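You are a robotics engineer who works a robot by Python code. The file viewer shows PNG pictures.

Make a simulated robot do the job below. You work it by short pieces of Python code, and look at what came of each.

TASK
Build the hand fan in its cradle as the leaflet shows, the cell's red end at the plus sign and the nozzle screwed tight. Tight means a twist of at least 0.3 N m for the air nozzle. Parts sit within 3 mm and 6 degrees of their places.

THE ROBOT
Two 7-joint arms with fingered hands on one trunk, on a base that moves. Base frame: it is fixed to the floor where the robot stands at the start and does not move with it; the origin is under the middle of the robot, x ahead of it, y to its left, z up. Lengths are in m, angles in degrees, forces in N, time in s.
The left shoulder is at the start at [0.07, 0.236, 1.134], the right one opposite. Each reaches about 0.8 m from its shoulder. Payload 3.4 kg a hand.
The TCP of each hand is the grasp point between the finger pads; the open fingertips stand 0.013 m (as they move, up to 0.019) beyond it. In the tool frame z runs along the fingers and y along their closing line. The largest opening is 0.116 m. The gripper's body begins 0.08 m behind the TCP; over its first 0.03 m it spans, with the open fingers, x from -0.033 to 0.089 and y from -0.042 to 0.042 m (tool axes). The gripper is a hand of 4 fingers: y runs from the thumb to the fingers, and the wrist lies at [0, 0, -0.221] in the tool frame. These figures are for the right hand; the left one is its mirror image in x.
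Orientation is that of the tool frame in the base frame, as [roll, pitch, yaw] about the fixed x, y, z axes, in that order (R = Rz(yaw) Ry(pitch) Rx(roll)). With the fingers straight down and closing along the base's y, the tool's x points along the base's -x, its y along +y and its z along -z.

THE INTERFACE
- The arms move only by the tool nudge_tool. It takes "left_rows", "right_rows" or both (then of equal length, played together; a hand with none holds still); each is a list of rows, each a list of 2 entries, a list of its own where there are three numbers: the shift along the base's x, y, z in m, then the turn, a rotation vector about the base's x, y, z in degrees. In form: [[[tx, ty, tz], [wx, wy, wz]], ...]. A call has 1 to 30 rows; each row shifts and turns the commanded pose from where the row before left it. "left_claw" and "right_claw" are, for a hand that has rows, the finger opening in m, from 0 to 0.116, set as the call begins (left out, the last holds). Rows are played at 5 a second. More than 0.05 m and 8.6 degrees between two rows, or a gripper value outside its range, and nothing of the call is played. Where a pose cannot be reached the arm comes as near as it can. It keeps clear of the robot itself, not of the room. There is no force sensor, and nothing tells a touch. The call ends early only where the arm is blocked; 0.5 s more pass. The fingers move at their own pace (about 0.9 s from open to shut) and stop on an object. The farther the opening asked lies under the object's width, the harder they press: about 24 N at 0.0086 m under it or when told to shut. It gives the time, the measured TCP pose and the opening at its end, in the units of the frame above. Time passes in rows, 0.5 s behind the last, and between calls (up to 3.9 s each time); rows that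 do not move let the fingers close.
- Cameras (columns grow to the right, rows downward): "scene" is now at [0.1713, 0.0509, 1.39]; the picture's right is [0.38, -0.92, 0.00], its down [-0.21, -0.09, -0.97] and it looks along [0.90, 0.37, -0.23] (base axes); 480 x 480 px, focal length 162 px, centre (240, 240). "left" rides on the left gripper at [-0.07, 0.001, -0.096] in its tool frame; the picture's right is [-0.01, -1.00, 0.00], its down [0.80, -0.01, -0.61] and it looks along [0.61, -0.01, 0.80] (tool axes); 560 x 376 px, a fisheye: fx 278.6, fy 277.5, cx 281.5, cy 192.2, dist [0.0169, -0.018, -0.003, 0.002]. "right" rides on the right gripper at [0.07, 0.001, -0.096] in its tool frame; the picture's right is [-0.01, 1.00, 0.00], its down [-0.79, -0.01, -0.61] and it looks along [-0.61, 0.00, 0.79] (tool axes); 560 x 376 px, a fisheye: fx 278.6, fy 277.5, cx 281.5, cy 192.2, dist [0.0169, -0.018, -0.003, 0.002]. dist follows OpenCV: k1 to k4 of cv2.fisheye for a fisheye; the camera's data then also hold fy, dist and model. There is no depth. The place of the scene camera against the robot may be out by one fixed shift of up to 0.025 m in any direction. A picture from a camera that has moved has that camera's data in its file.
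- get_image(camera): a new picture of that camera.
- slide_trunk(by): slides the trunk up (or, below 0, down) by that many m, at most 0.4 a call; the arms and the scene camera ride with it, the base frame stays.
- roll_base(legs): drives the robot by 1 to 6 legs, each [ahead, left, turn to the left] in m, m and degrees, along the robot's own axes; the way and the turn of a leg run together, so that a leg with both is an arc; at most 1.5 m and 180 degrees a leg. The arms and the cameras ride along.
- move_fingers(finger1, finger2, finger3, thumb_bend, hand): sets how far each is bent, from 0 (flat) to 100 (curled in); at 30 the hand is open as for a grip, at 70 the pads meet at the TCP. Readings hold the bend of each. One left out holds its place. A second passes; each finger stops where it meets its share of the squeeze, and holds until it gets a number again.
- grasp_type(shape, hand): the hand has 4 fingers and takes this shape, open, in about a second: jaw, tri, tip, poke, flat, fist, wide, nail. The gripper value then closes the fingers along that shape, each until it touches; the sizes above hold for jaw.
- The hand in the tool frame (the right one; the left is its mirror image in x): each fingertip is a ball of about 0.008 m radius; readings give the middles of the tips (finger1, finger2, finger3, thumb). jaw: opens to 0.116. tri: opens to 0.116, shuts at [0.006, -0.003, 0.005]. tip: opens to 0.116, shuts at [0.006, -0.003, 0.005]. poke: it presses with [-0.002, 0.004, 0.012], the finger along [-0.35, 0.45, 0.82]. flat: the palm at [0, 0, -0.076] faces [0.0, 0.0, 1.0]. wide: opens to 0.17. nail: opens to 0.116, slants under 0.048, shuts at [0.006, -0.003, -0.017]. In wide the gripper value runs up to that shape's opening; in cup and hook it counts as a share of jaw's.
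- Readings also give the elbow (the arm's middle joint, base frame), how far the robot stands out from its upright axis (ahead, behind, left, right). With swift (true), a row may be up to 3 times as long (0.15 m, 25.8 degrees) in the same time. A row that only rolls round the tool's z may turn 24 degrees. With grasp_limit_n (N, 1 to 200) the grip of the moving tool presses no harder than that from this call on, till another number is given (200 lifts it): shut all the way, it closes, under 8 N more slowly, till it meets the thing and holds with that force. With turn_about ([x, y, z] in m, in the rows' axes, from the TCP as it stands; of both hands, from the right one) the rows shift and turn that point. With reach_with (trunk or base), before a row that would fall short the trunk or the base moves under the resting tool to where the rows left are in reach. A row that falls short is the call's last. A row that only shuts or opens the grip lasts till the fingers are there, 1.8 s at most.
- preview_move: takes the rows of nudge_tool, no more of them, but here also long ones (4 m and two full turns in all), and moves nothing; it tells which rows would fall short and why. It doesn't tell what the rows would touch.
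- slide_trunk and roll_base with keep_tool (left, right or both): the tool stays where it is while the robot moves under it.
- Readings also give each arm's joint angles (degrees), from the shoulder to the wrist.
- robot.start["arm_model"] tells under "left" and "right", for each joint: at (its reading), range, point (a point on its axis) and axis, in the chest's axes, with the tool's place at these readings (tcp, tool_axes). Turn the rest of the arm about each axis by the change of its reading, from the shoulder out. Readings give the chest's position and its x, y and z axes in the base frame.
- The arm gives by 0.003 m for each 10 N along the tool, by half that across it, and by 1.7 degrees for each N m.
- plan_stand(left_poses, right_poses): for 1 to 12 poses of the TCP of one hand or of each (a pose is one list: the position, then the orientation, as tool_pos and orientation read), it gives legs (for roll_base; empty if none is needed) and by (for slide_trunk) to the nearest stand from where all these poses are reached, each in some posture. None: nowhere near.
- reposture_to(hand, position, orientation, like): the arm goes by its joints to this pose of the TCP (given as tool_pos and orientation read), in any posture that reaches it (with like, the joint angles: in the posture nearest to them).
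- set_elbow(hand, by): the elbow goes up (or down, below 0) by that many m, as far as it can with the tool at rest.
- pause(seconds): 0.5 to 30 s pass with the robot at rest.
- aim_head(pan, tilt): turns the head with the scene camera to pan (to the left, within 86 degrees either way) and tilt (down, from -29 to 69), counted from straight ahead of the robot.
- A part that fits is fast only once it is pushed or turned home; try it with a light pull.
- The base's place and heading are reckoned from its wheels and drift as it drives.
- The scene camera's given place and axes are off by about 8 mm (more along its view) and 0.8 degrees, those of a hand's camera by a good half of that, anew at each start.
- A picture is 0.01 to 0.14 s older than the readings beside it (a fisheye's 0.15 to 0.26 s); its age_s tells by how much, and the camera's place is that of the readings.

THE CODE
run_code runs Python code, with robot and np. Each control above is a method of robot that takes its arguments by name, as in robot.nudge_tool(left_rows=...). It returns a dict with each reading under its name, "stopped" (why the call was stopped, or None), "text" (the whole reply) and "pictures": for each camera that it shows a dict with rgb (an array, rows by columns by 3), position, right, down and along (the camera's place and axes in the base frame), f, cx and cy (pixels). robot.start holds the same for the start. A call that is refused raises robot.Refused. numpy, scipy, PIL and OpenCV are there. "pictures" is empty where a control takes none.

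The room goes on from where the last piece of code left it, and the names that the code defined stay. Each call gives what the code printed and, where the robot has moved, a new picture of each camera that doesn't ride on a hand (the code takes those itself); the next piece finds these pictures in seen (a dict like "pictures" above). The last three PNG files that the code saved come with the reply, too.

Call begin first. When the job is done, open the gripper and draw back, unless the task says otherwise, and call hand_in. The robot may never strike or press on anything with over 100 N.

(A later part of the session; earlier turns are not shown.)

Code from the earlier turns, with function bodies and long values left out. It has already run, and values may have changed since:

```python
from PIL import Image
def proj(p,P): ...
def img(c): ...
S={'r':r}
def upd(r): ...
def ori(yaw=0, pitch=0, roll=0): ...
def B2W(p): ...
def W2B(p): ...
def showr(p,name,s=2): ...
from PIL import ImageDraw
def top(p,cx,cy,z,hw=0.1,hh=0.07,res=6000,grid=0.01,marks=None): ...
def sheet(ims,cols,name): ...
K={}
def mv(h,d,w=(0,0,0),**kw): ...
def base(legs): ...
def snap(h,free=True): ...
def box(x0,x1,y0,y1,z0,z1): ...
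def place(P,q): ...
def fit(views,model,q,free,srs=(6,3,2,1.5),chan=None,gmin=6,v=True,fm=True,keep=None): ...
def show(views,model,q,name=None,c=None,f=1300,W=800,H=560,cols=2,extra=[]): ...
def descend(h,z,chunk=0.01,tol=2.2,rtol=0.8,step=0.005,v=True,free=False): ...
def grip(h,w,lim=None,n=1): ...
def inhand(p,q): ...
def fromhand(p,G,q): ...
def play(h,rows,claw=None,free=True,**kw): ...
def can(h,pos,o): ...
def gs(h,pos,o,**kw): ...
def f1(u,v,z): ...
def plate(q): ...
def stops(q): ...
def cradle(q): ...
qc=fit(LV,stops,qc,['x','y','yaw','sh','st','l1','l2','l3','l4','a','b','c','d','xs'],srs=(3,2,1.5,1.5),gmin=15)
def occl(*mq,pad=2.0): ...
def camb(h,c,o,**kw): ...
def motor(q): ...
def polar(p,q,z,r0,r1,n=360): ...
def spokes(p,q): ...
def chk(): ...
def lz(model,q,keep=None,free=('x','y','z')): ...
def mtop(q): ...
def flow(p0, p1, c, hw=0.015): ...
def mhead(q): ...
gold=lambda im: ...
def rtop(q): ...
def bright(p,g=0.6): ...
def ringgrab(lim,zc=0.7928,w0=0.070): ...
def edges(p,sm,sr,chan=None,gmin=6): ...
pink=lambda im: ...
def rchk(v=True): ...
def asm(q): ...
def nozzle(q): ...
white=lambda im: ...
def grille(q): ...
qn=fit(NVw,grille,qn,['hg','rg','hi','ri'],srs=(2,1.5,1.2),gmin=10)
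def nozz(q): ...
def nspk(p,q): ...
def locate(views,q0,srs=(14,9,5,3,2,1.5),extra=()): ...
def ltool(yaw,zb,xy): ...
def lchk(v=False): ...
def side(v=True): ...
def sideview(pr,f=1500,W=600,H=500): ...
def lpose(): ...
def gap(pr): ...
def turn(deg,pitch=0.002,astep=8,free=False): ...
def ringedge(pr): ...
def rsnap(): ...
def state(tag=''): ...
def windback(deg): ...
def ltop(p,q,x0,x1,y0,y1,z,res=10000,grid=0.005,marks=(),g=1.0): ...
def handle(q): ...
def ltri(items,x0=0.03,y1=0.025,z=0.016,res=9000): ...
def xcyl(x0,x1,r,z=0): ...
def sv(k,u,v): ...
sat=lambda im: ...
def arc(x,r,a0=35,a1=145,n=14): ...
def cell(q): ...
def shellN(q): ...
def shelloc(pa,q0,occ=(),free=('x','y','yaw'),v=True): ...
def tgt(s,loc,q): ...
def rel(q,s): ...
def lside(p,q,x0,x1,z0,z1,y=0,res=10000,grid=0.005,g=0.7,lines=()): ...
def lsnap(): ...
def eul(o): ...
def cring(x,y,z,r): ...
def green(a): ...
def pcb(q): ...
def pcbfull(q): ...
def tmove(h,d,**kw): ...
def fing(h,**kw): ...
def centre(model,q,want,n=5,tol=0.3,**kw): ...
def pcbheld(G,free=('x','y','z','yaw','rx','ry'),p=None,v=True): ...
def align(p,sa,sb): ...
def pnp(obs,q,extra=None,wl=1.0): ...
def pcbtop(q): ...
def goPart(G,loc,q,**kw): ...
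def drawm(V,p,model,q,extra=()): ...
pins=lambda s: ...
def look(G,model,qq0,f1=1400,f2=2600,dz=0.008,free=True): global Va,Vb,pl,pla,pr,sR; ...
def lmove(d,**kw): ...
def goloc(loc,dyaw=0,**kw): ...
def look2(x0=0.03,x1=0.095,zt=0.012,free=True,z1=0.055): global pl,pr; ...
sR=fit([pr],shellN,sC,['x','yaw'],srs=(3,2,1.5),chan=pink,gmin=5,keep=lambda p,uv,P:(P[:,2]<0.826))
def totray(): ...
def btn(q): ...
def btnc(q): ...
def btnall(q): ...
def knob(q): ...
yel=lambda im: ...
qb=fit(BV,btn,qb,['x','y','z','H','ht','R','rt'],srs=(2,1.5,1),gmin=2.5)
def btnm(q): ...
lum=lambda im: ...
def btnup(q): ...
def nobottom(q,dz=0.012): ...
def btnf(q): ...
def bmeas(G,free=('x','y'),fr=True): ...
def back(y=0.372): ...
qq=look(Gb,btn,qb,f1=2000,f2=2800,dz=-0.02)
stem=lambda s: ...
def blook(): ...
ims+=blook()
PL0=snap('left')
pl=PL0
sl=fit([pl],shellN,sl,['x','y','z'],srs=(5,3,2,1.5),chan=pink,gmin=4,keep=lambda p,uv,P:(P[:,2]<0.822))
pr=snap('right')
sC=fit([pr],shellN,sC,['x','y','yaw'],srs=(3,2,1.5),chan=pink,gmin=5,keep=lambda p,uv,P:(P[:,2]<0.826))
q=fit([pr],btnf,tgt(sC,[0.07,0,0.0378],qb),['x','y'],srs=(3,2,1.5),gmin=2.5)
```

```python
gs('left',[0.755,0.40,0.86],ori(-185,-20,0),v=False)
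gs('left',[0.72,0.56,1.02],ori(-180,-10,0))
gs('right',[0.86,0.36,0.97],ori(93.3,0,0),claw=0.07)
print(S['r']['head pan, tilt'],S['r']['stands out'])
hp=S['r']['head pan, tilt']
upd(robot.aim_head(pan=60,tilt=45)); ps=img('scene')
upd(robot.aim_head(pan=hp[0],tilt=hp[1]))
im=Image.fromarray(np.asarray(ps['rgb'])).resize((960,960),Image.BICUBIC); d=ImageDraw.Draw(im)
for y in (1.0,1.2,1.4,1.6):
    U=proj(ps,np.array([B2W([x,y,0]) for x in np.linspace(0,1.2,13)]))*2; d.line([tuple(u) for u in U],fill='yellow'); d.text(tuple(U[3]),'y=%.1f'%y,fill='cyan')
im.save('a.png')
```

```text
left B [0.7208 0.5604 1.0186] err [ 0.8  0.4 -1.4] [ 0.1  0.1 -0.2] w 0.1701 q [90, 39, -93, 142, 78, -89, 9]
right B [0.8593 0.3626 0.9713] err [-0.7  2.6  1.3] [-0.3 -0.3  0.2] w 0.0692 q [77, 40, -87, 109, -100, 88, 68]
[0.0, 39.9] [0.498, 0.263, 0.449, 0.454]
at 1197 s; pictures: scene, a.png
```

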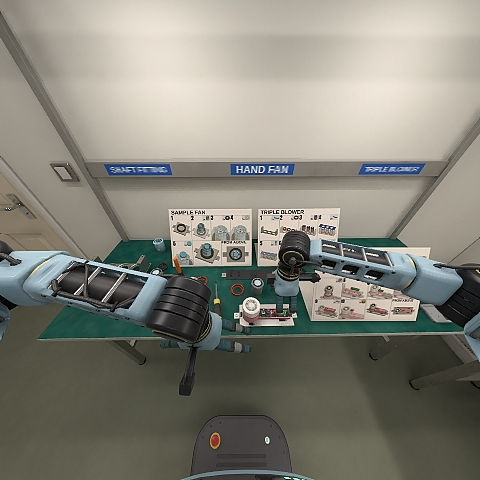

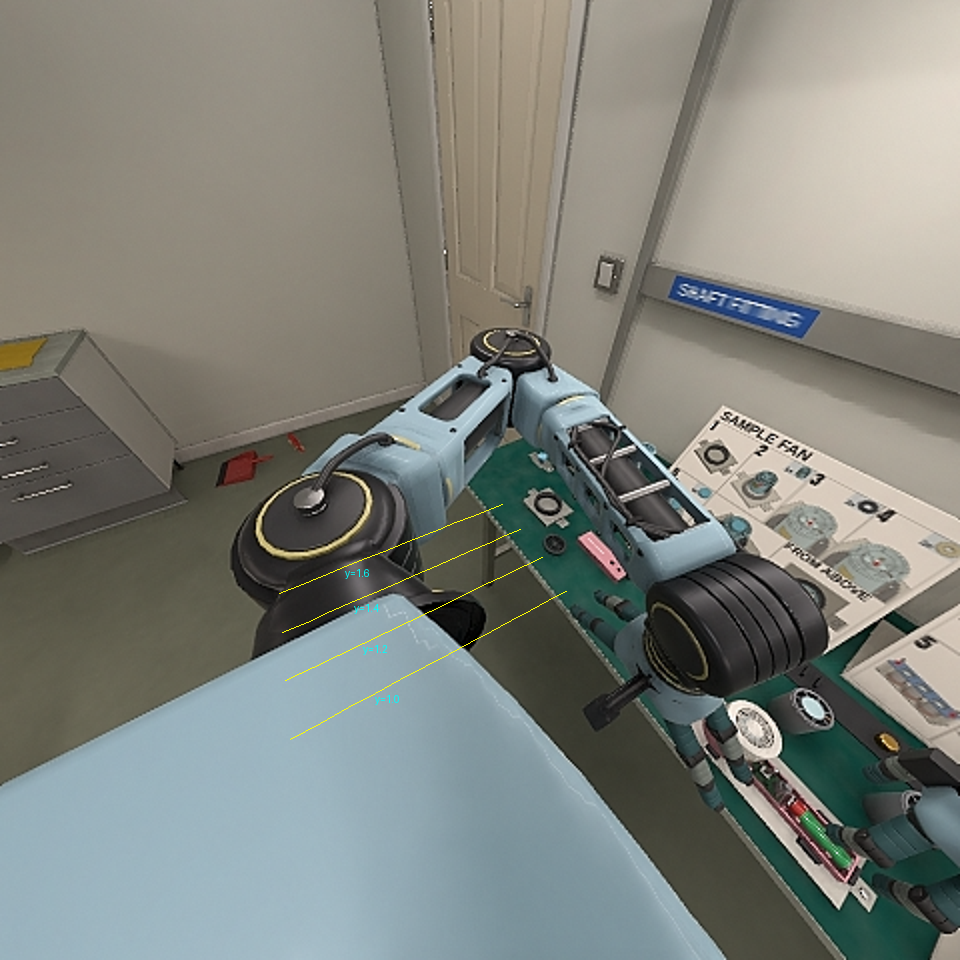

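```python
base([[0.03,0.38,0]])
print(W2B(K['right']['p']),W2B(K['left']['p']))
gs('right',[0.93,0.74,0.93],ori(93,0,0),claw=0.09); CV=[snap('right')]
showr(CV[0],'a.png'); top(CV[0],0.95,0.80,0.80,hw=0.12,hh=0.08,res=5000).save('b.png')
```

```text
base [0.4302 0.8394 0.    ] 10.4 stands [0.498, 0.263, 0.449, 0.454]
[0.8657 0.7453 0.9709] [0.7279 0.944  1.0196]
right B [0.9294 0.7401 0.9297] err [-0.6  0.1 -0.3] [-0.2  0.2  0.3] w 0.0891 q [75, 34, -88, 91, -102, 84, 57]
at 1202 s; pictures: scene, a.png, b.png
```

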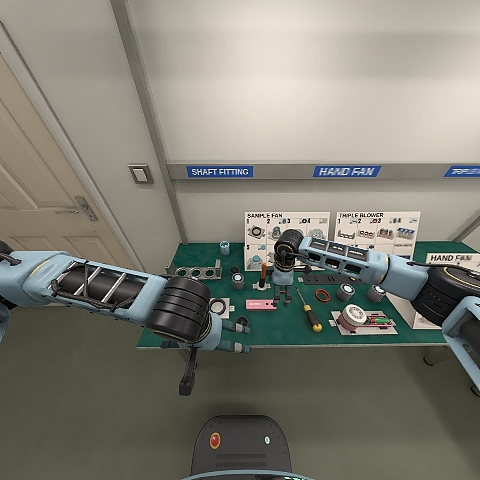

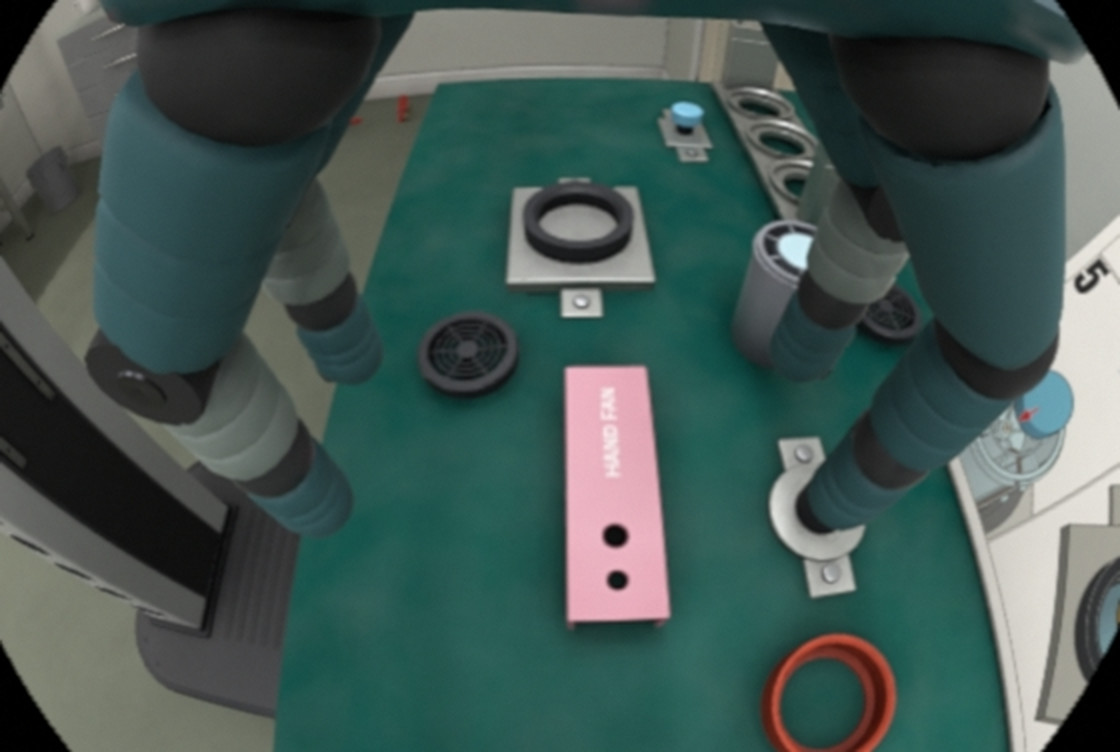

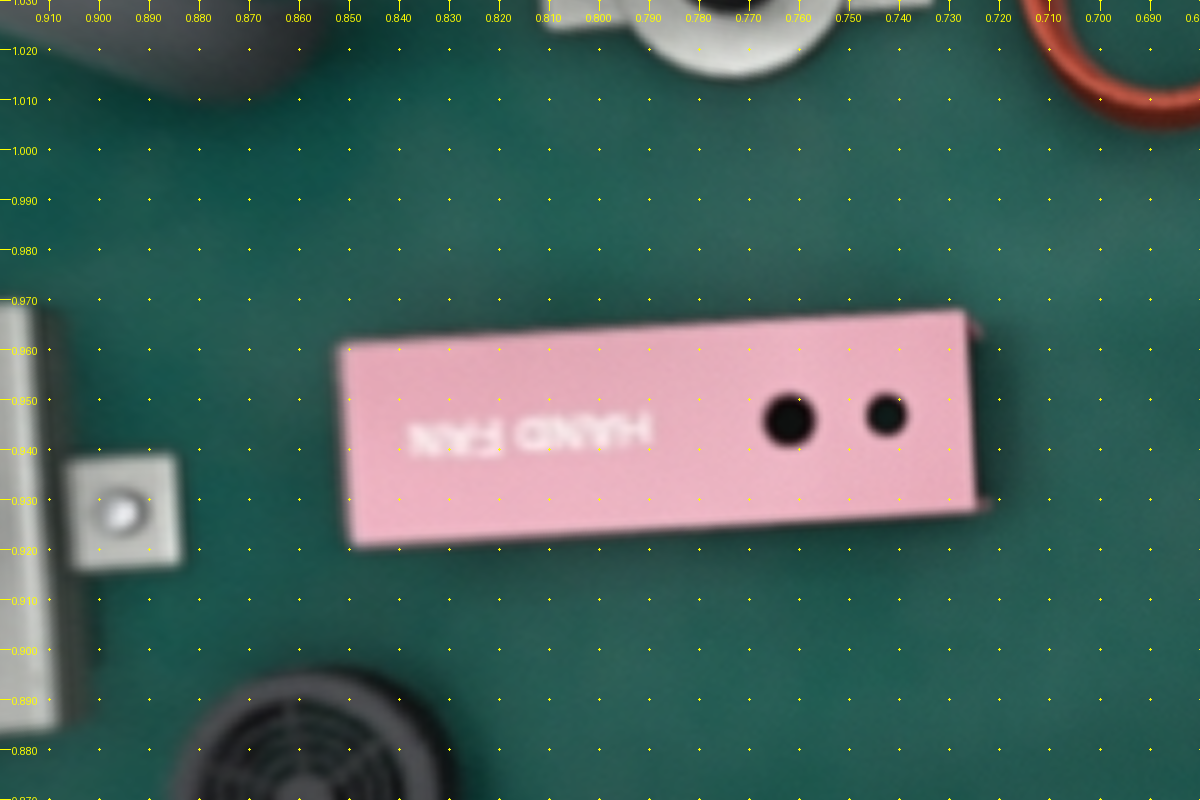

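```python
gs('right',[0.93,0.70,0.87],ori(93,0,0),claw=0.06); CV.append(snap('right'))
gs('right',[0.90,0.785,0.90],ori(45,0,0))
gs('right',[0.90,0.785,0.87],ori(3,0,0),claw=0.1); CV.append(snap('right'))
gs('right',[0.90,0.785,0.96],ori(60,0,0),claw=0.06)
gs('right',[0.91,0.785,0.96],ori(170,0,0))
gs('right',[0.92,0.785,0.96],ori(273,0,0))
gs('right',[0.944,0.80,0.88],ori(273,0,0)); CV.append(snap('right'))
def cover(q): return [box(-q['a'],q['a'],-q['w'],q['w'],-q['H'],0)],[]
qv=dict(x=0.9447,y=0.788,z=0.80,yaw=93,rx=0,ry=0,a=0.0625,w=0.02,H=0.019)
qv=fit(CV,cover,qv,['x','y','z','yaw','a','w','H'],srs=(5,3,2,1.5),chan=pink,gmin=5)
show(CV,cover,qv,'a.png',f=900,W=750,H=600)
```

```text
right B [0.9325 0.6998 0.871 ] err [ 2.5 -0.2  1. ] [-0.1 -0.2 -0.2] w 0.0546 q [69, 38, -90, 89, -106, 76, 52]
right B [0.8984 0.7853 0.8998] err [-1.6  0.3 -0.2] [ 0.1 -0.1  0. ] w 0.0596 q [68, 28, -85, 92, -109, 84, 112]
right B [0.9015 0.7862 0.8692] err [ 1.5  1.2 -0.8] [-0.2  0.1 -0.1] w 0.1004 q [63, 27, -84, 89, -113, 83, 152]
right B [0.9017 0.7843 0.9596] err [ 1.7 -0.7 -0.4] [ 0.2 -0.1  0.1] w 0.0603 q [74, 30, -83, 96, -103, 89, 98]
right B [0.9103 0.7845 0.9597] err [ 0.3 -0.5 -0.3] [-0.2  0.1 -0.1] w 0.0603 q [79, 29, -89, 94, -99, 86, -11]
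right B [0.9199 0.7847 0.9585] err [-0.1 -0.3 -1.5] [0.3 0.  0.1] w 0.0603 q [81, 28, -92, 91, -97, 83, -116]
right B [0.9437 0.8008 0.8788] err [-0.3  0.8 -1.2] [ 0.2  0.  -0. ] w 0.0603 q [74, 20, -95, 75, -101, 75, -121]
fit n 511 med|e| 0.25 x=0.9447(0.04) y=0.7880(0.07) z=0.7988(0.13) yaw=93.1846(0.05) a=0.0633(0.09) w=0.0206(0.04) H=0.0199(0.24)
at 1220 s; pictures: scene, a.png
```

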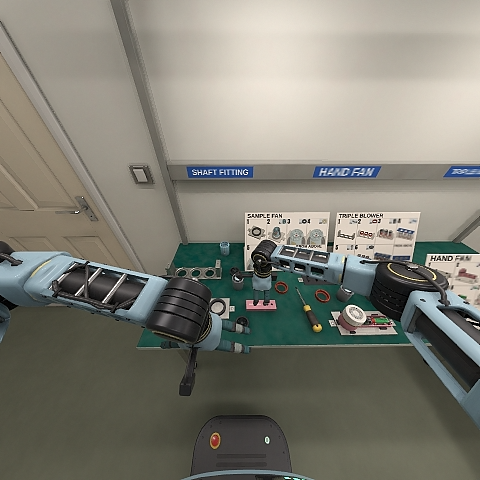

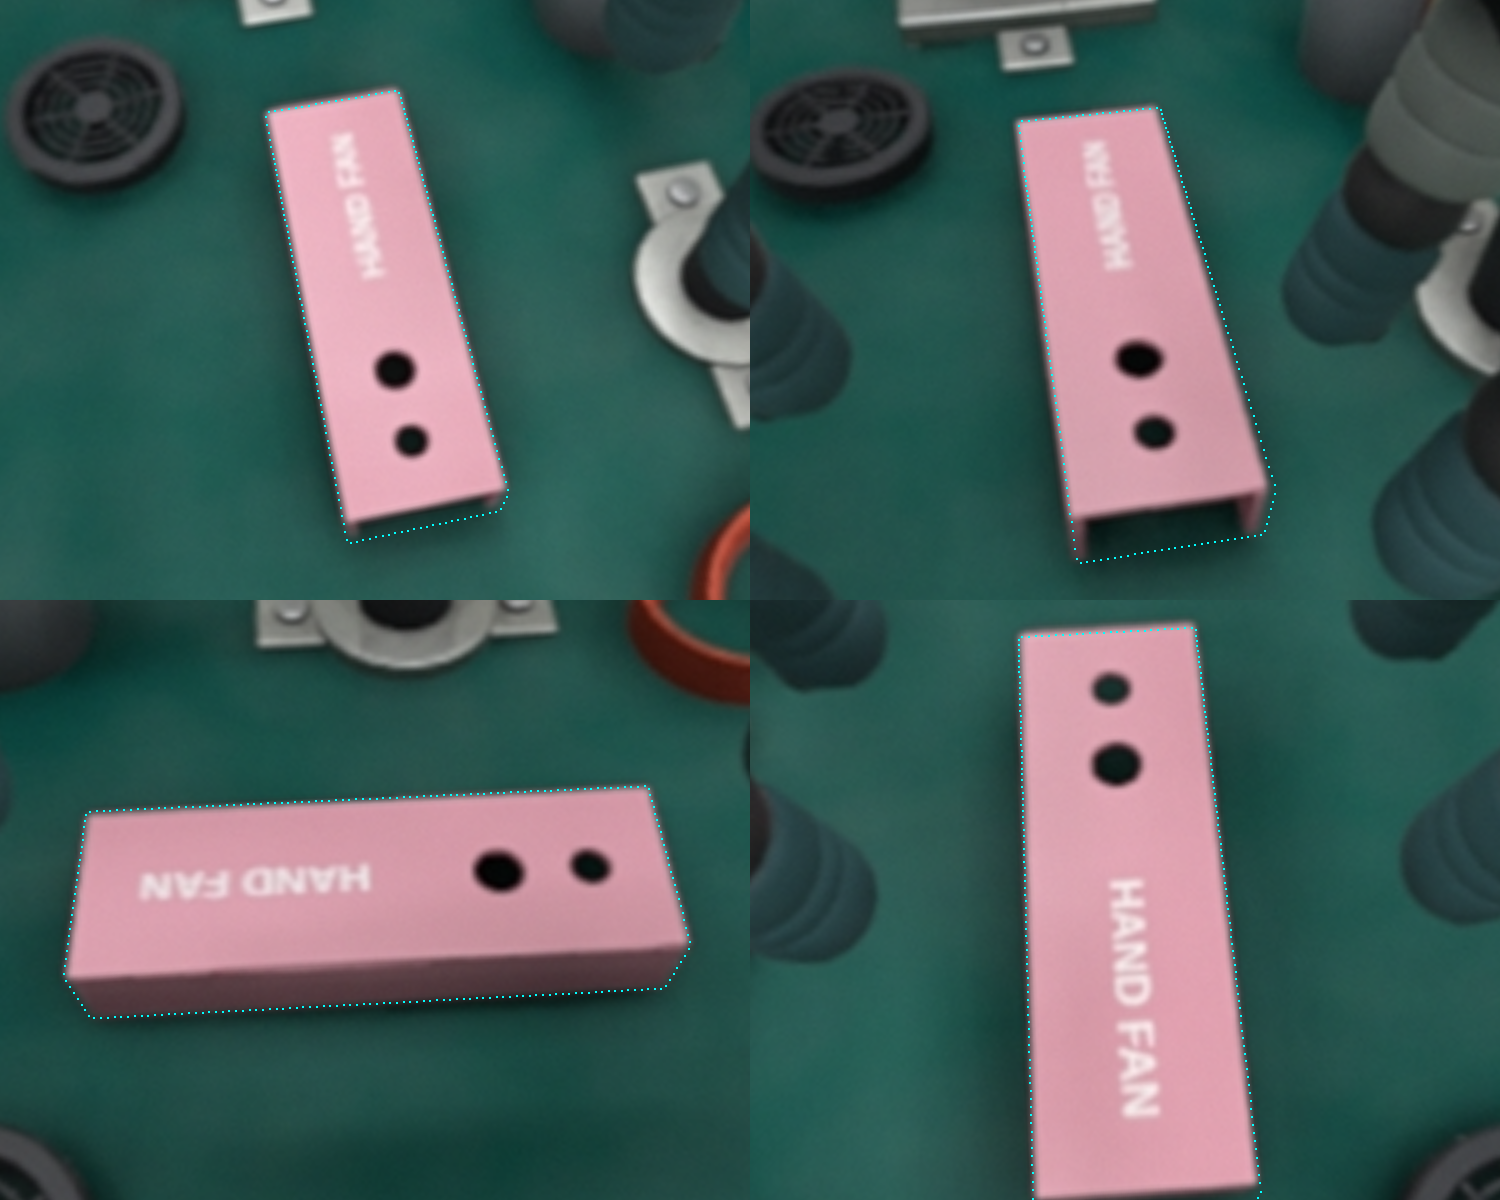

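```python
print(qn)
qv.update(a=0.063,w=0.0204,H=0.0198)
def holes(q): return [],[cring(q['x1'],0,0,q['r1']),cring(q['x2'],0,0,q['r2'])]
dark=lambda im: -im[...,0]
qv.update(x1=-0.0453,x2=-0.026,r1=0.0042,r2=0.0053)
qh=fit(CV,holes,qv,['x1','x2','r1','r2','z'],srs=(3,2,1.5),chan=dark)
qv.update({k:qh[k] for k in('x1','x2','r1','r2')})
def coverall(q): return cover(q)[0],holes(q)[1]
t=place(np.array([[0.0,0,-0.007+0.0045]]),qv)[0]; print(t)
gs('right',t+[0,0,0.035],ori(qv['yaw']+180,0,0),step=0.015)
p=snap('right'); q2=fit([p],cover,qv,['x','y','yaw'],srs=(3,2,1.5),chan=pink,gmin=5)
t=place(np.array([[0.0,0,-0.007+0.0045]]),q2)[0]; print(t)
gs('right',t+[0,0,0.008],ori(q2['yaw']+180,0,0),step=0.008)
descend('right',t[2],chunk=0.004,step=0.004)
p=snap('right'); q3=fit([p],cover,q2,['x','y','yaw'],srs=(3,2,1.5),chan=pink,gmin=5); G=inhand(p,q3); print(G[0]*1000,G[1].as_euler('xyz',degrees=True))
showr(p,'a.png')
```

```text
{'x': np.float64(1.2277000570460874), 'y': np.float64(1.1858493001107548), 'z': np.float64(0.7800059539914148), 'h': 0.0318, 'ch': 0.0024, 'R': np.float64(0.03315062774106245), 'hg': np.float64(0.0316782345213422), 'rg': np.float64(0.02256017508922137), 'hi': np.float64(0.030871184269921106), 'ri': np.float64(0.0109394866055075)}
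fit n 192 med|e| 0.69 x1=-0.0461(0.12) x2=-0.0263(0.15) r1=0.0040(0.09) r2=0.0051(0.11) z=0.7991(0.17)
[0.9447 0.788  0.7963]
right B [0.945  0.7876 0.8318] err [ 0.3 -0.4  0.5] [ 0.1  0.1 -0.2] w 0.0603 q [70, 19, -97, 70, -103, 70, -124]
fit n 181 med|e| 0.26 x=0.9446(0.03) y=0.7877(0.10) yaw=93.1879(0.05)
[0.9446 0.7877 0.7963]
right B [0.9463 0.7867 0.8037] err [ 1.7 -0.9 -0.6] [-0.   0.1 -0.2] w 0.0603 q [67, 17, -98, 65, -104, 67, -126]
  z 0.8002 dev [ 2.5 -0.8 -0.7] [ 0.  -0.  -0.2] w 0.0603
  z 0.7963 dev [1.6 0.7 0.3] [ 0.1 -0.  -0.2] w 0.0603
fit n 204 med|e| 0.3 x=0.9445(0.04) y=0.7866(0.10) yaw=93.2063(0.05)
[-1.4152 -1.1623 -2.5049] [-179.9996   -0.1      -0.2063]
at 1224 s; pictures: scene, a.png
```

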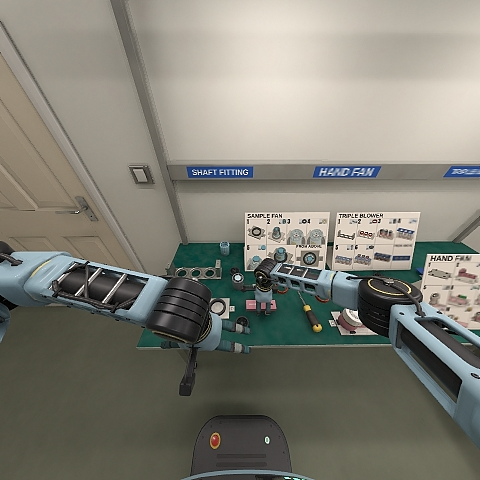

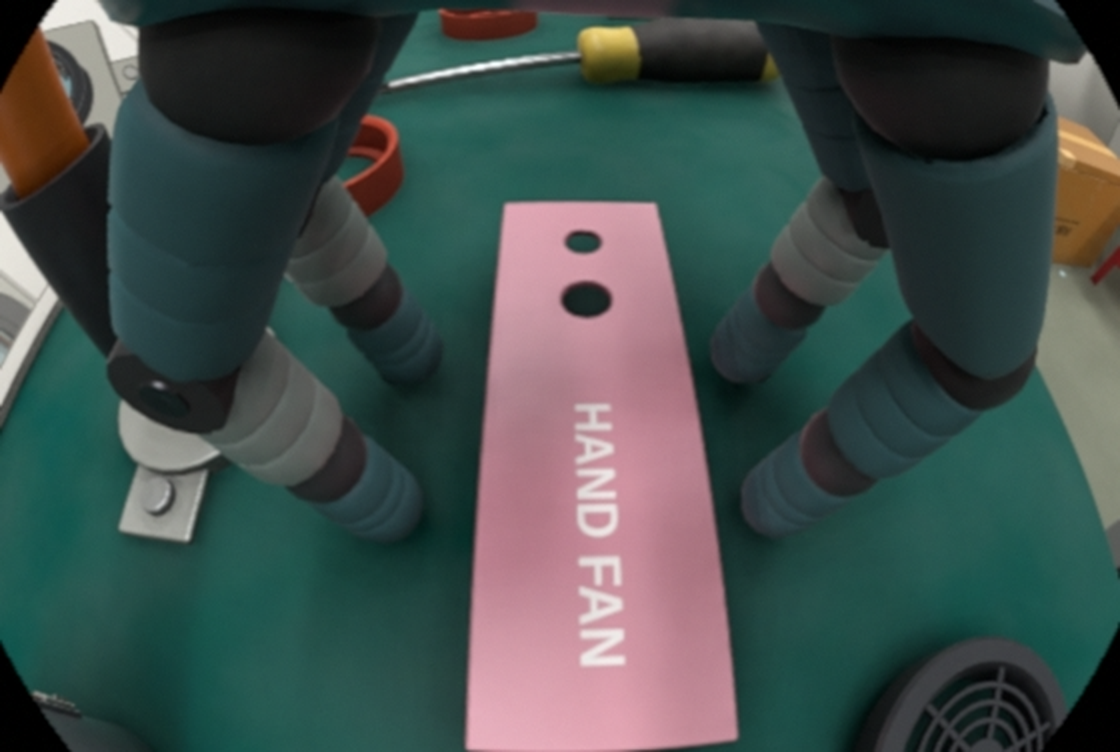

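```python
tmove('right',[0,-1.1,0])
grip('right',0.02,lim=12,n=6)
def cmeas(G,fr=True,free=('x','y','z','yaw','rx','ry')):
    p=snap('right',fr); q=fromhand(p,G,qv)
    q=fit([p],cover,q,list(free),srs=(3,2,1.5),chan=pink,gmin=5); G2=inhand(p,q)
    print('G',(G2[0]*1000).round(2),G2[1].as_euler('xyz',degrees=True).round(2)); return p,q,G2
p,q,Gv=cmeas(G,free=('x','y','yaw'))
mv('right',[0,0,15],step=0.005)
p,q,Gv1=cmeas(Gv); ims=show([p],coverall,fromhand(p,Gv,qv),f=700,W=600,H=800)
mv('right',[0,0,60],step=0.015)
p,q,Gv1=cmeas(Gv); ims+=show([p],coverall,q,f=700,W=600,H=800)
sheet(ims,2,'a.png')
```

```text
right B [0.9445 0.7878 0.7963] err [ 0.6  0.4 -0. ] [ 0.1 -0.  -0.1] w 0.0603 q [66, 16, -98, 64, -104, 66, -127]
grip 0.0352 [[0.0188, 0.0256, 0.0046], [-0.0194, 0.0268, 0.0046], [-0.0183, -0.0249, 0.0043], [0.0184, -0.0251, 0.0032]] dev [ 0.5  0.2 -0.1] [ 0.1 -0.  -0. ]
fit n 139 med|e| 0.73 x=0.9448(0.04) y=0.7879(0.12) yaw=92.4362(0.05)
G [-0.29  0.47 -2.5 ] [180.    -0.1    0.56]
right B [0.9446 0.7881 0.8114] err [0.5 0.6 0.1] [ 0.1 -0.  -0.1] w 0.0356 q [68, 18, -98, 67, -104, 68, -125]
fit n 152 med|e| 0.07 x=0.9454(0.03) y=0.7879(0.08) z=0.8156(0.06) yaw=92.4311(0.03) rx=-0.3558(0.07) ry=0.4871(0.34)
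G [-0.24  0.95 -4.37] [-179.5    -0.43    0.47]
right B [0.9445 0.7868 0.8718] err [ 0.4 -0.8  0.5] [ 0. -0.  0.] w 0.0356 q [74, 22, -96, 76, -102, 74, -122]
fit n 152 med|e| 0.1 x=0.9452(0.04) y=0.7873(0.09) z=0.8756(0.07) yaw=92.5281(0.03) rx=-0.3855(0.08) ry=0.7277(0.39)
G [-0.22  0.96 -4.24] [-179.26   -0.45    0.47]
at 1231 s; pictures: scene, a.png
```

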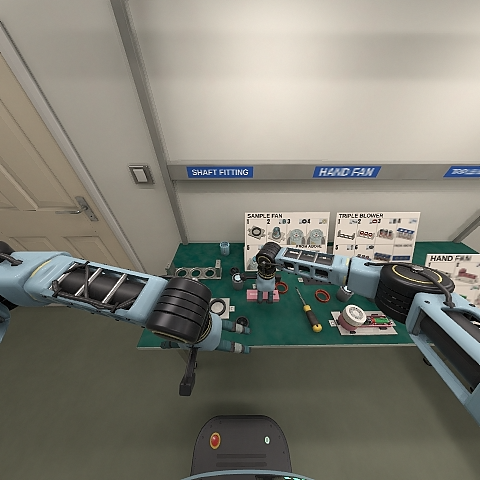

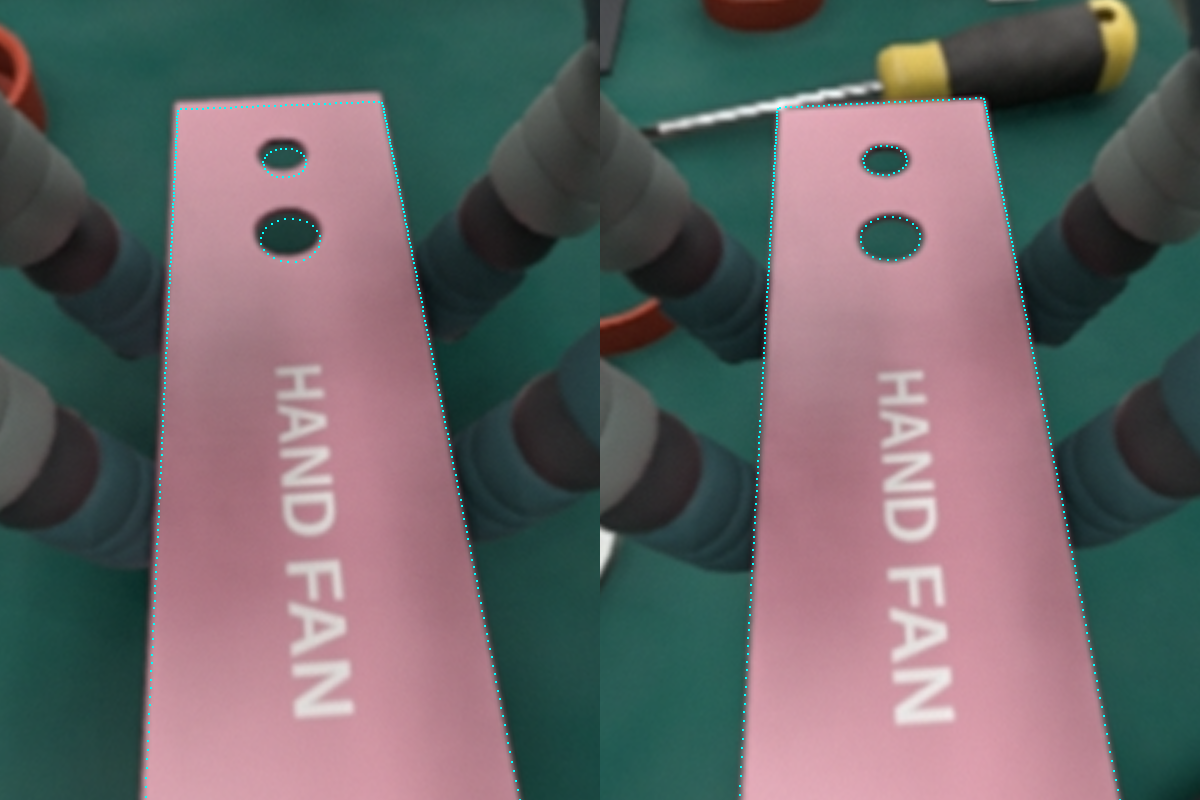

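```python
Gv=Gv1
gs('right',[0.90,0.785,0.97],ori(273,0,0),step=0.02)
gs('right',[0.90,0.77,0.97],ori(183,0,0),astep=5)
gs('right',[0.88,0.74,0.97],ori(93,0,0),astep=5)
p,q,Gv1=cmeas(Gv)
base([[-0.035,-0.38,0]])
print(W2B(K['right']['p']),W2B(K['left']['p']))
gs('left',[0.755,0.40,0.86],ori(-185,-20,0),v=False)
gs('left',[0.780,0.355,0.812],ori(-177,-22,0),step=0.015)
gs('right',[0.90,0.32,0.93],ori(93.3,0,0),step=0.015)
pr=snap('right'); PL0=snap('left'); pl=PL0
sheet([np.asarray(p['rgb'])[::-1,::-1] for p in (pr,pl)],2,'a.png')
sheet(show([pr],shellN,sC,f=500,W=500,H=700)+show([pl],shellN,sl,f=700,W=900,H=700),2,'b.png')
```

```text
right B [0.8992 0.7853 0.9697] err [-0.8  0.3 -0.3] [ 0.1 -0.1 -0. ] w 0.0356 q [82, 30, -91, 97, -97, 85, -112]
right B [0.9008 0.7701 0.9708] err [0.8 0.1 0.8] [0.1 0.2 0.5] w 0.0356 q [81, 33, -89, 99, -97, 86, -24]
right B [0.8799 0.74   0.9701] err [-0.1 -0.   0.1] [0.2 0.3 0.1] w 0.0359 q [77, 40, -86, 106, -100, 88, 66]
fit n 153 med|e| 0.08 x=0.8798(0.03) y=0.7401(0.10) z=0.9746(0.07) yaw=-86.9321(0.03) rx=1.2261(0.08) ry=1.1869(0.34)
G [-0.11 -0.04 -4.51] [179.18  -1.09   0.24]
base [0.4149 0.4602 0.    ] 10.6 stands [0.504, 0.263, 0.449, 0.456]
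[0.8683 0.359  0.9703] [0.7161 0.5628 1.0189]
left B [0.7783 0.3543 0.8109] err [-1.7 -0.7 -1.1] [-0.2 -0.   0. ] w 0.1701 q [64, -11, -113, 81, 44, -76, 18]
right B [0.8993 0.3209 0.9285] err [-0.7  0.9 -1.5] [-0.1 -0.  -0. ] w 0.0359 q [74, 43, -87, 99, -103, 83, 57]
at 1252 s; pictures: scene, a.png, b.png
```

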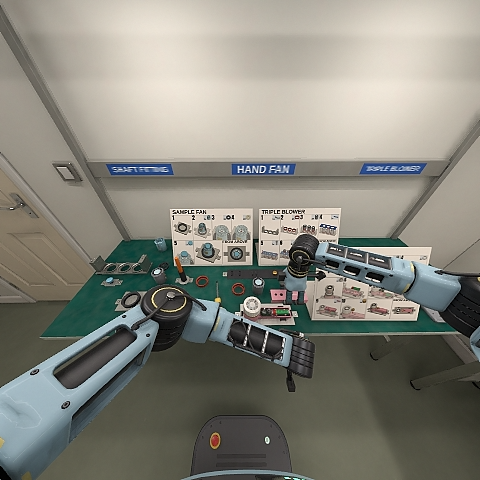

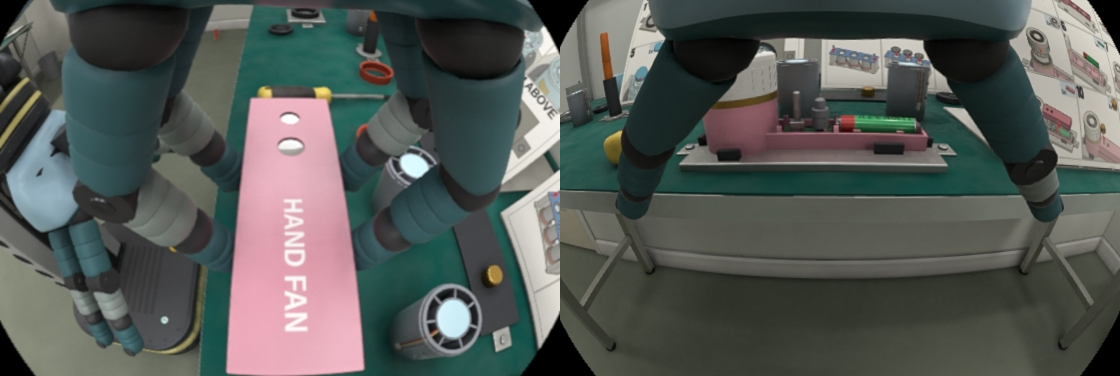

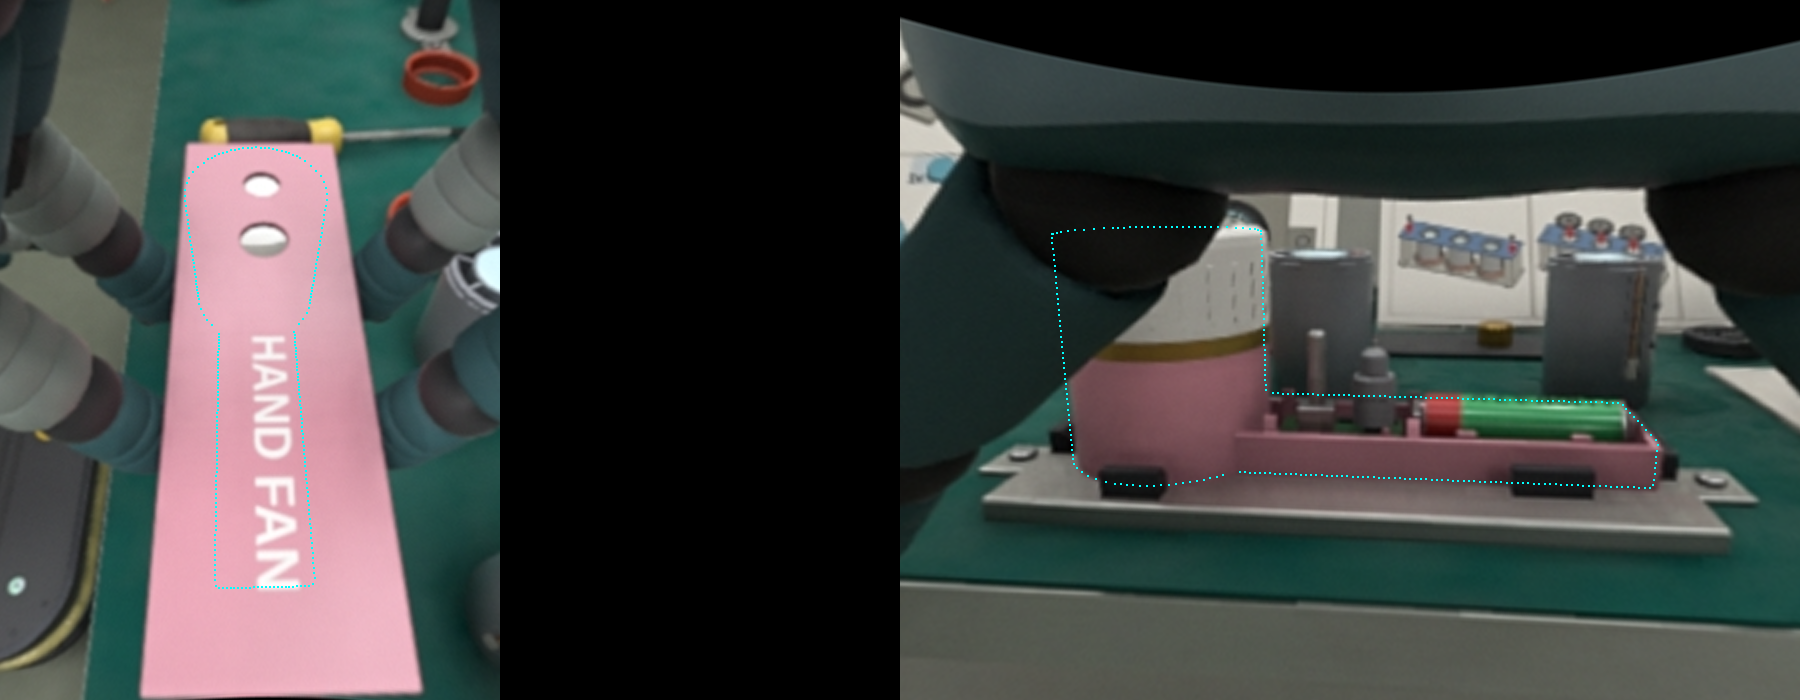

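```python
sl=fit([pl],shellN,sl,['x','y','z','yaw'],srs=(5,3,2,1.5),chan=pink,gmin=4,keep=lambda p,uv,P:(P[:,2]<0.822))
gs('right',[0.935,0.325,0.90],ori(93.3,0,0),step=0.015); pA=snap('right'); qA=fromhand(pA,Gv1,qv)
gs('right',[0.865,0.325,0.935],ori(93.3,0,0),step=0.015); pB=snap('right'); qB=fromhand(pB,Gv1,qv)
sheet([np.asarray(p['rgb'])[::-1,::-1] for p in (pA,pB)],2,'a.png')
print(qc)
sheet(show([pA,pB],shellN,sC,f=700,W=600,H=800),2,'b.png')
```

```text
fit n 81 med|e| 0.2 x=0.8948(0.32) y=0.4472(0.18) z=0.7864(0.17) yaw=-86.3459(0.27)
right B [0.9331 0.3274 0.8998] err [-1.9  2.4 -0.2] [-0.2  0.1  0.1] w 0.0359 q [72, 36, -88, 87, -104, 80, 51]
right B [0.8661 0.3269 0.9356] err [1.1 1.9 0.6] [ 0.3 -0.4 -0. ] w 0.0362 q [73, 46, -87, 108, -104, 84, 62]
{'x': np.float64(0.9014861894090752), 'y': np.float64(0.42386955203414095), 'z': np.float64(0.7863489772236737), 'yaw': np.float64(-88.68771231352764), 'x0': np.float64(-0.04450463563513647), 'x1': np.float64(0.16931499964853997), 'pw': np.float64(0.04434823021524168), 'sh': np.float64(0.008425848059073133), 'st': np.float64(0.007572336508345184), 'l1': np.float64(0.008695627150022242), 'l2': np.float64(0.011644828662955017), 'l3': np.float64(0.008723182907849816), 'l4': np.float64(0.011808902083091115), 'a': np.float64(0.034128081810795186), 'b': np.float64(0.021096772610958676), 'c': np.float64(0.03402125881388054), 'd': np.float64(0.1592265093574038), 'xs': np.float64(0.12501020989357872)}
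at 1256 s; pictures: scene, a.png, b.png
```

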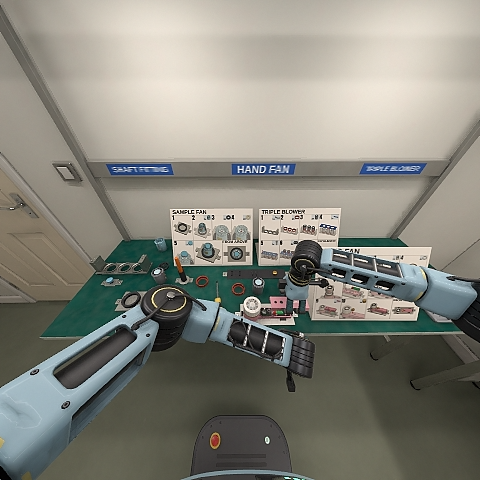

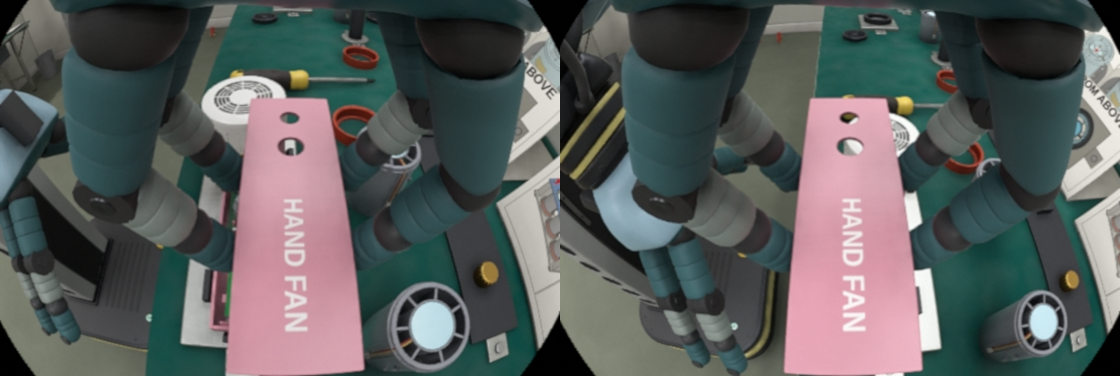

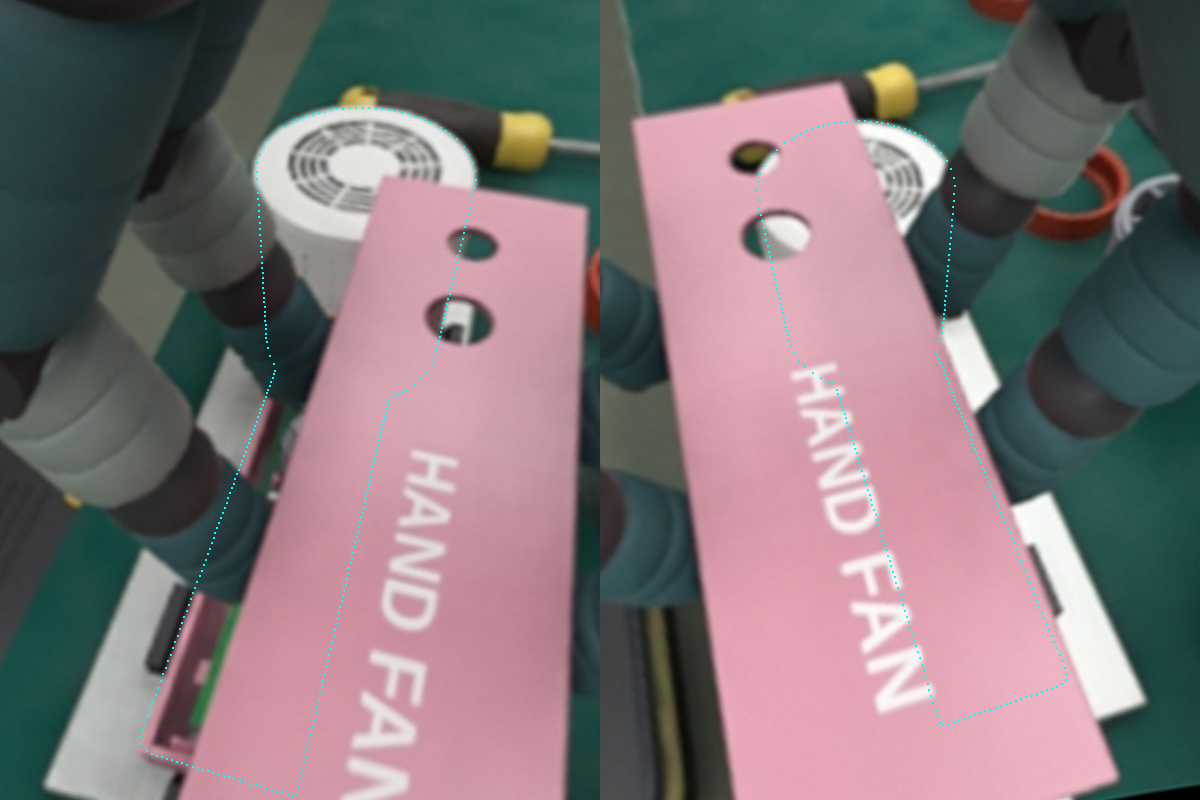

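```python
gs('right',[0.93,0.34,0.93],ori(93.3,0,0),step=0.015)
gs('right',[0.985,0.37,0.93],ori(93.3,0,0),step=0.015); pC=snap('right'); qC=fromhand(pC,Gv1,qv)
gs('right',[0.955,0.36,0.885],ori(93.3,0,0),step=0.015); pD=snap('right'); qD=fromhand(pD,Gv1,qv)
def occ_held(G,model,q0,pad=3):
    return lambda p,uv,P: occl((model,fromhand(p,G,q0)),pad=pad)(p,uv,P)
oh=occ_held(Gv1,cover,qv)
for pp in ([pA],[pC],[pD],[pA,pC,pD]):
    s1=fit(pp,shellN,sC,['x','y','yaw'],srs=(4,3,2,1.5),chan=pink,gmin=5,keep=lambda p,uv,P:oh(p,uv,P)&(P[:,2]<0.826))
    c1=fit(pp,plate,dict(qc,x=s1['x'],y=s1['y'],z=s1['z'],yaw=s1['yaw']),['x','y','yaw'],srs=(4,3,2,1.5),gmin=25,keep=lambda p,uv,P:oh(p,uv,P)&occl((shellN,s1),pad=4)(p,uv,P))
    print(rel(c1,s1))
sheet(show([pC,pD],shellN,s1,f=700,W=600,H=800,extra=[place(plate(c1)[1][0],c1)]),2,'b.png')
```

```text
right B [0.93   0.3405 0.9314] err [0.  0.5 1.4] [-0.2  0.2  0.1] w 0.0361 q [74, 36, -86, 89, -102, 84, 53]
right B [0.9857 0.369  0.9305] err [ 0.7 -1.   0.5] [0.1 0.1 0. ] w 0.0361 q [75, 23, -85, 68, -101, 84, 45]
right B [0.9547 0.359  0.8832] err [-0.3 -1.  -1.8] [0.1 0.  0.1] w 0.0361 q [72, 28, -89, 76, -104, 78, 49]
fit n 29 med|e| 0.24 x=0.8929(0.30) y=0.4476(0.21) yaw=-86.2198(0.16)
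fit n 43 med|e| 0.06 x=0.8926(0.24) y=0.4460(0.11) yaw=-85.9005(0.10)
(array([ 1.6, -0.4,  0. ]), np.float64(0.32))
fit n 65 med|e| 0.38 x=0.8923(0.39) y=0.4483(0.44) yaw=-85.9595(0.19)
fit n 34 med|e| 0.03 x=0.8921(1.91) y=0.4483(24.93) yaw=-85.7226(0.17)
(array([-0. , -0.2,  0. ]), np.float64(0.24))
fit n 48 med|e| 0.2 x=0.8924(0.24) y=0.4473(0.14) yaw=-86.1342(0.11)
fit n 32 med|e| 0.03 x=0.8915(1.91) y=0.4478(24.93) yaw=-85.7220(0.17)
(array([-0.6, -0.8,  0. ]), np.float64(0.41))
fit n 145 med|e| 0.43 x=0.8926(0.20) y=0.4473(0.13) yaw=-86.1385(0.09)
fit n 108 med|e| 0.23 x=0.8924(0.20) y=0.4460(0.11) yaw=-85.9142(0.10)
(array([ 1.3, -0.2,  0. ]), np.float64(0.22))
at 1261 s; pictures: scene, b.png
```

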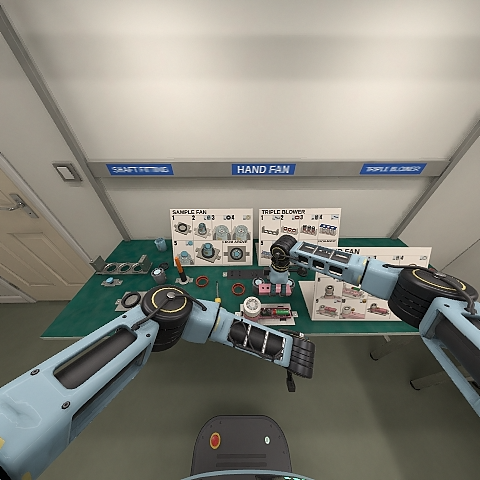

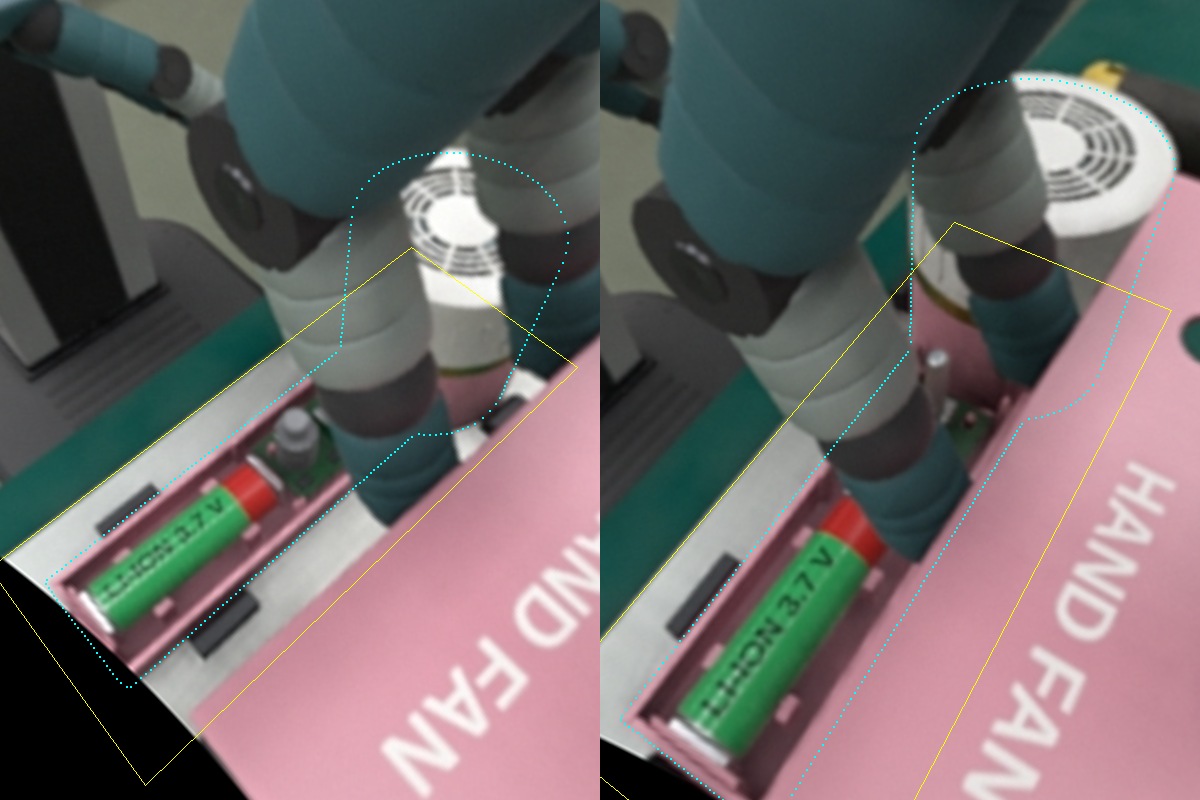

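```python
sC=s1
gs('right',[0.90,0.335,0.89],ori(93.8,0,0),step=0.015)
p,q,Gv=cmeas(Gv1)
goPart(Gv,[104,0,68],qv,step=0.008)
def clook(free=True,z1=0.075):
    global pr,pl,Gv,sR,qq
    pr,qq,Gv=cmeas(Gv,free); pl=lsnap()
    c=fit([pr],plate,dict(qc,x=sC['x'],y=sC['y'],z=sC['z'],yaw=sC['yaw']),['x','yaw'],srs=(3,2,1.5),gmin=25,keep=lambda p,uv,P:occl((cover,qq),(shellN,sC),pad=4)(p,uv,P))
    sR=dict(sC,x=c['x']+0.0003,yaw=c['yaw']-0.25)
    print('cover rel',rel(qq,sR),'tilt',round(qq['rx'],2),round(qq['ry'],2))
    ex=[place(plate(c)[1][0],c),place(cring(0.0504,0,0.0426,0.0025),sR),place(cring(0.070,0,0.037,0.004),sR)]
    return show([pr],coverall,qq,f=700,W=520,H=750,extra=ex)+[lside(pl,sl,0.02,0.175,-0.002,z1,y=-0.02,res=8000)]
ims=clook()
im=Image.new('RGB',(1760,750)); im.paste(ims[0],(0,0)); im.paste(ims[1],(520,0)); im.save('a.png')
```

```text
right B [0.8976 0.3356 0.8892] err [-2.4  0.6 -0.8] [ 0.  -0.2 -0.5] w 0.0361 q [70, 39, -90, 95, -106, 78, 58]
fit n 151 med|e| 0.15 x=0.8979(0.04) y=0.3355(0.12) z=0.8938(0.08) yaw=-86.6846(0.03) rx=0.6840(0.09) ry=-0.0304(0.40)
G [-0.19  0.47 -4.31] [179.77  -0.58   0.49]
right B [0.9006 0.3436 0.8519] err [0.5 0.2 0.4] [ 0.2 -0.2 -0. ] w 0.0361 q [67, 35, -92, 90, -109, 75, 56]
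fit n 148 med|e| 0.19 x=0.8996(0.04) y=0.3440(0.12) z=0.8556(0.08) yaw=-86.1543(0.04) rx=0.7965(0.09) ry=-0.0650(0.35)
G [-0.19  0.55 -3.94] [179.71  -1.19   0.46]
fit n 89 med|e| 0.24 x=0.8922(0.14) yaw=-86.0730(0.06)
cover rel (array([103.6,   0.4,  67.9]), np.float64(0.17)) tilt 0.8 -0.06
at 1265 s; pictures: scene, a.png
```

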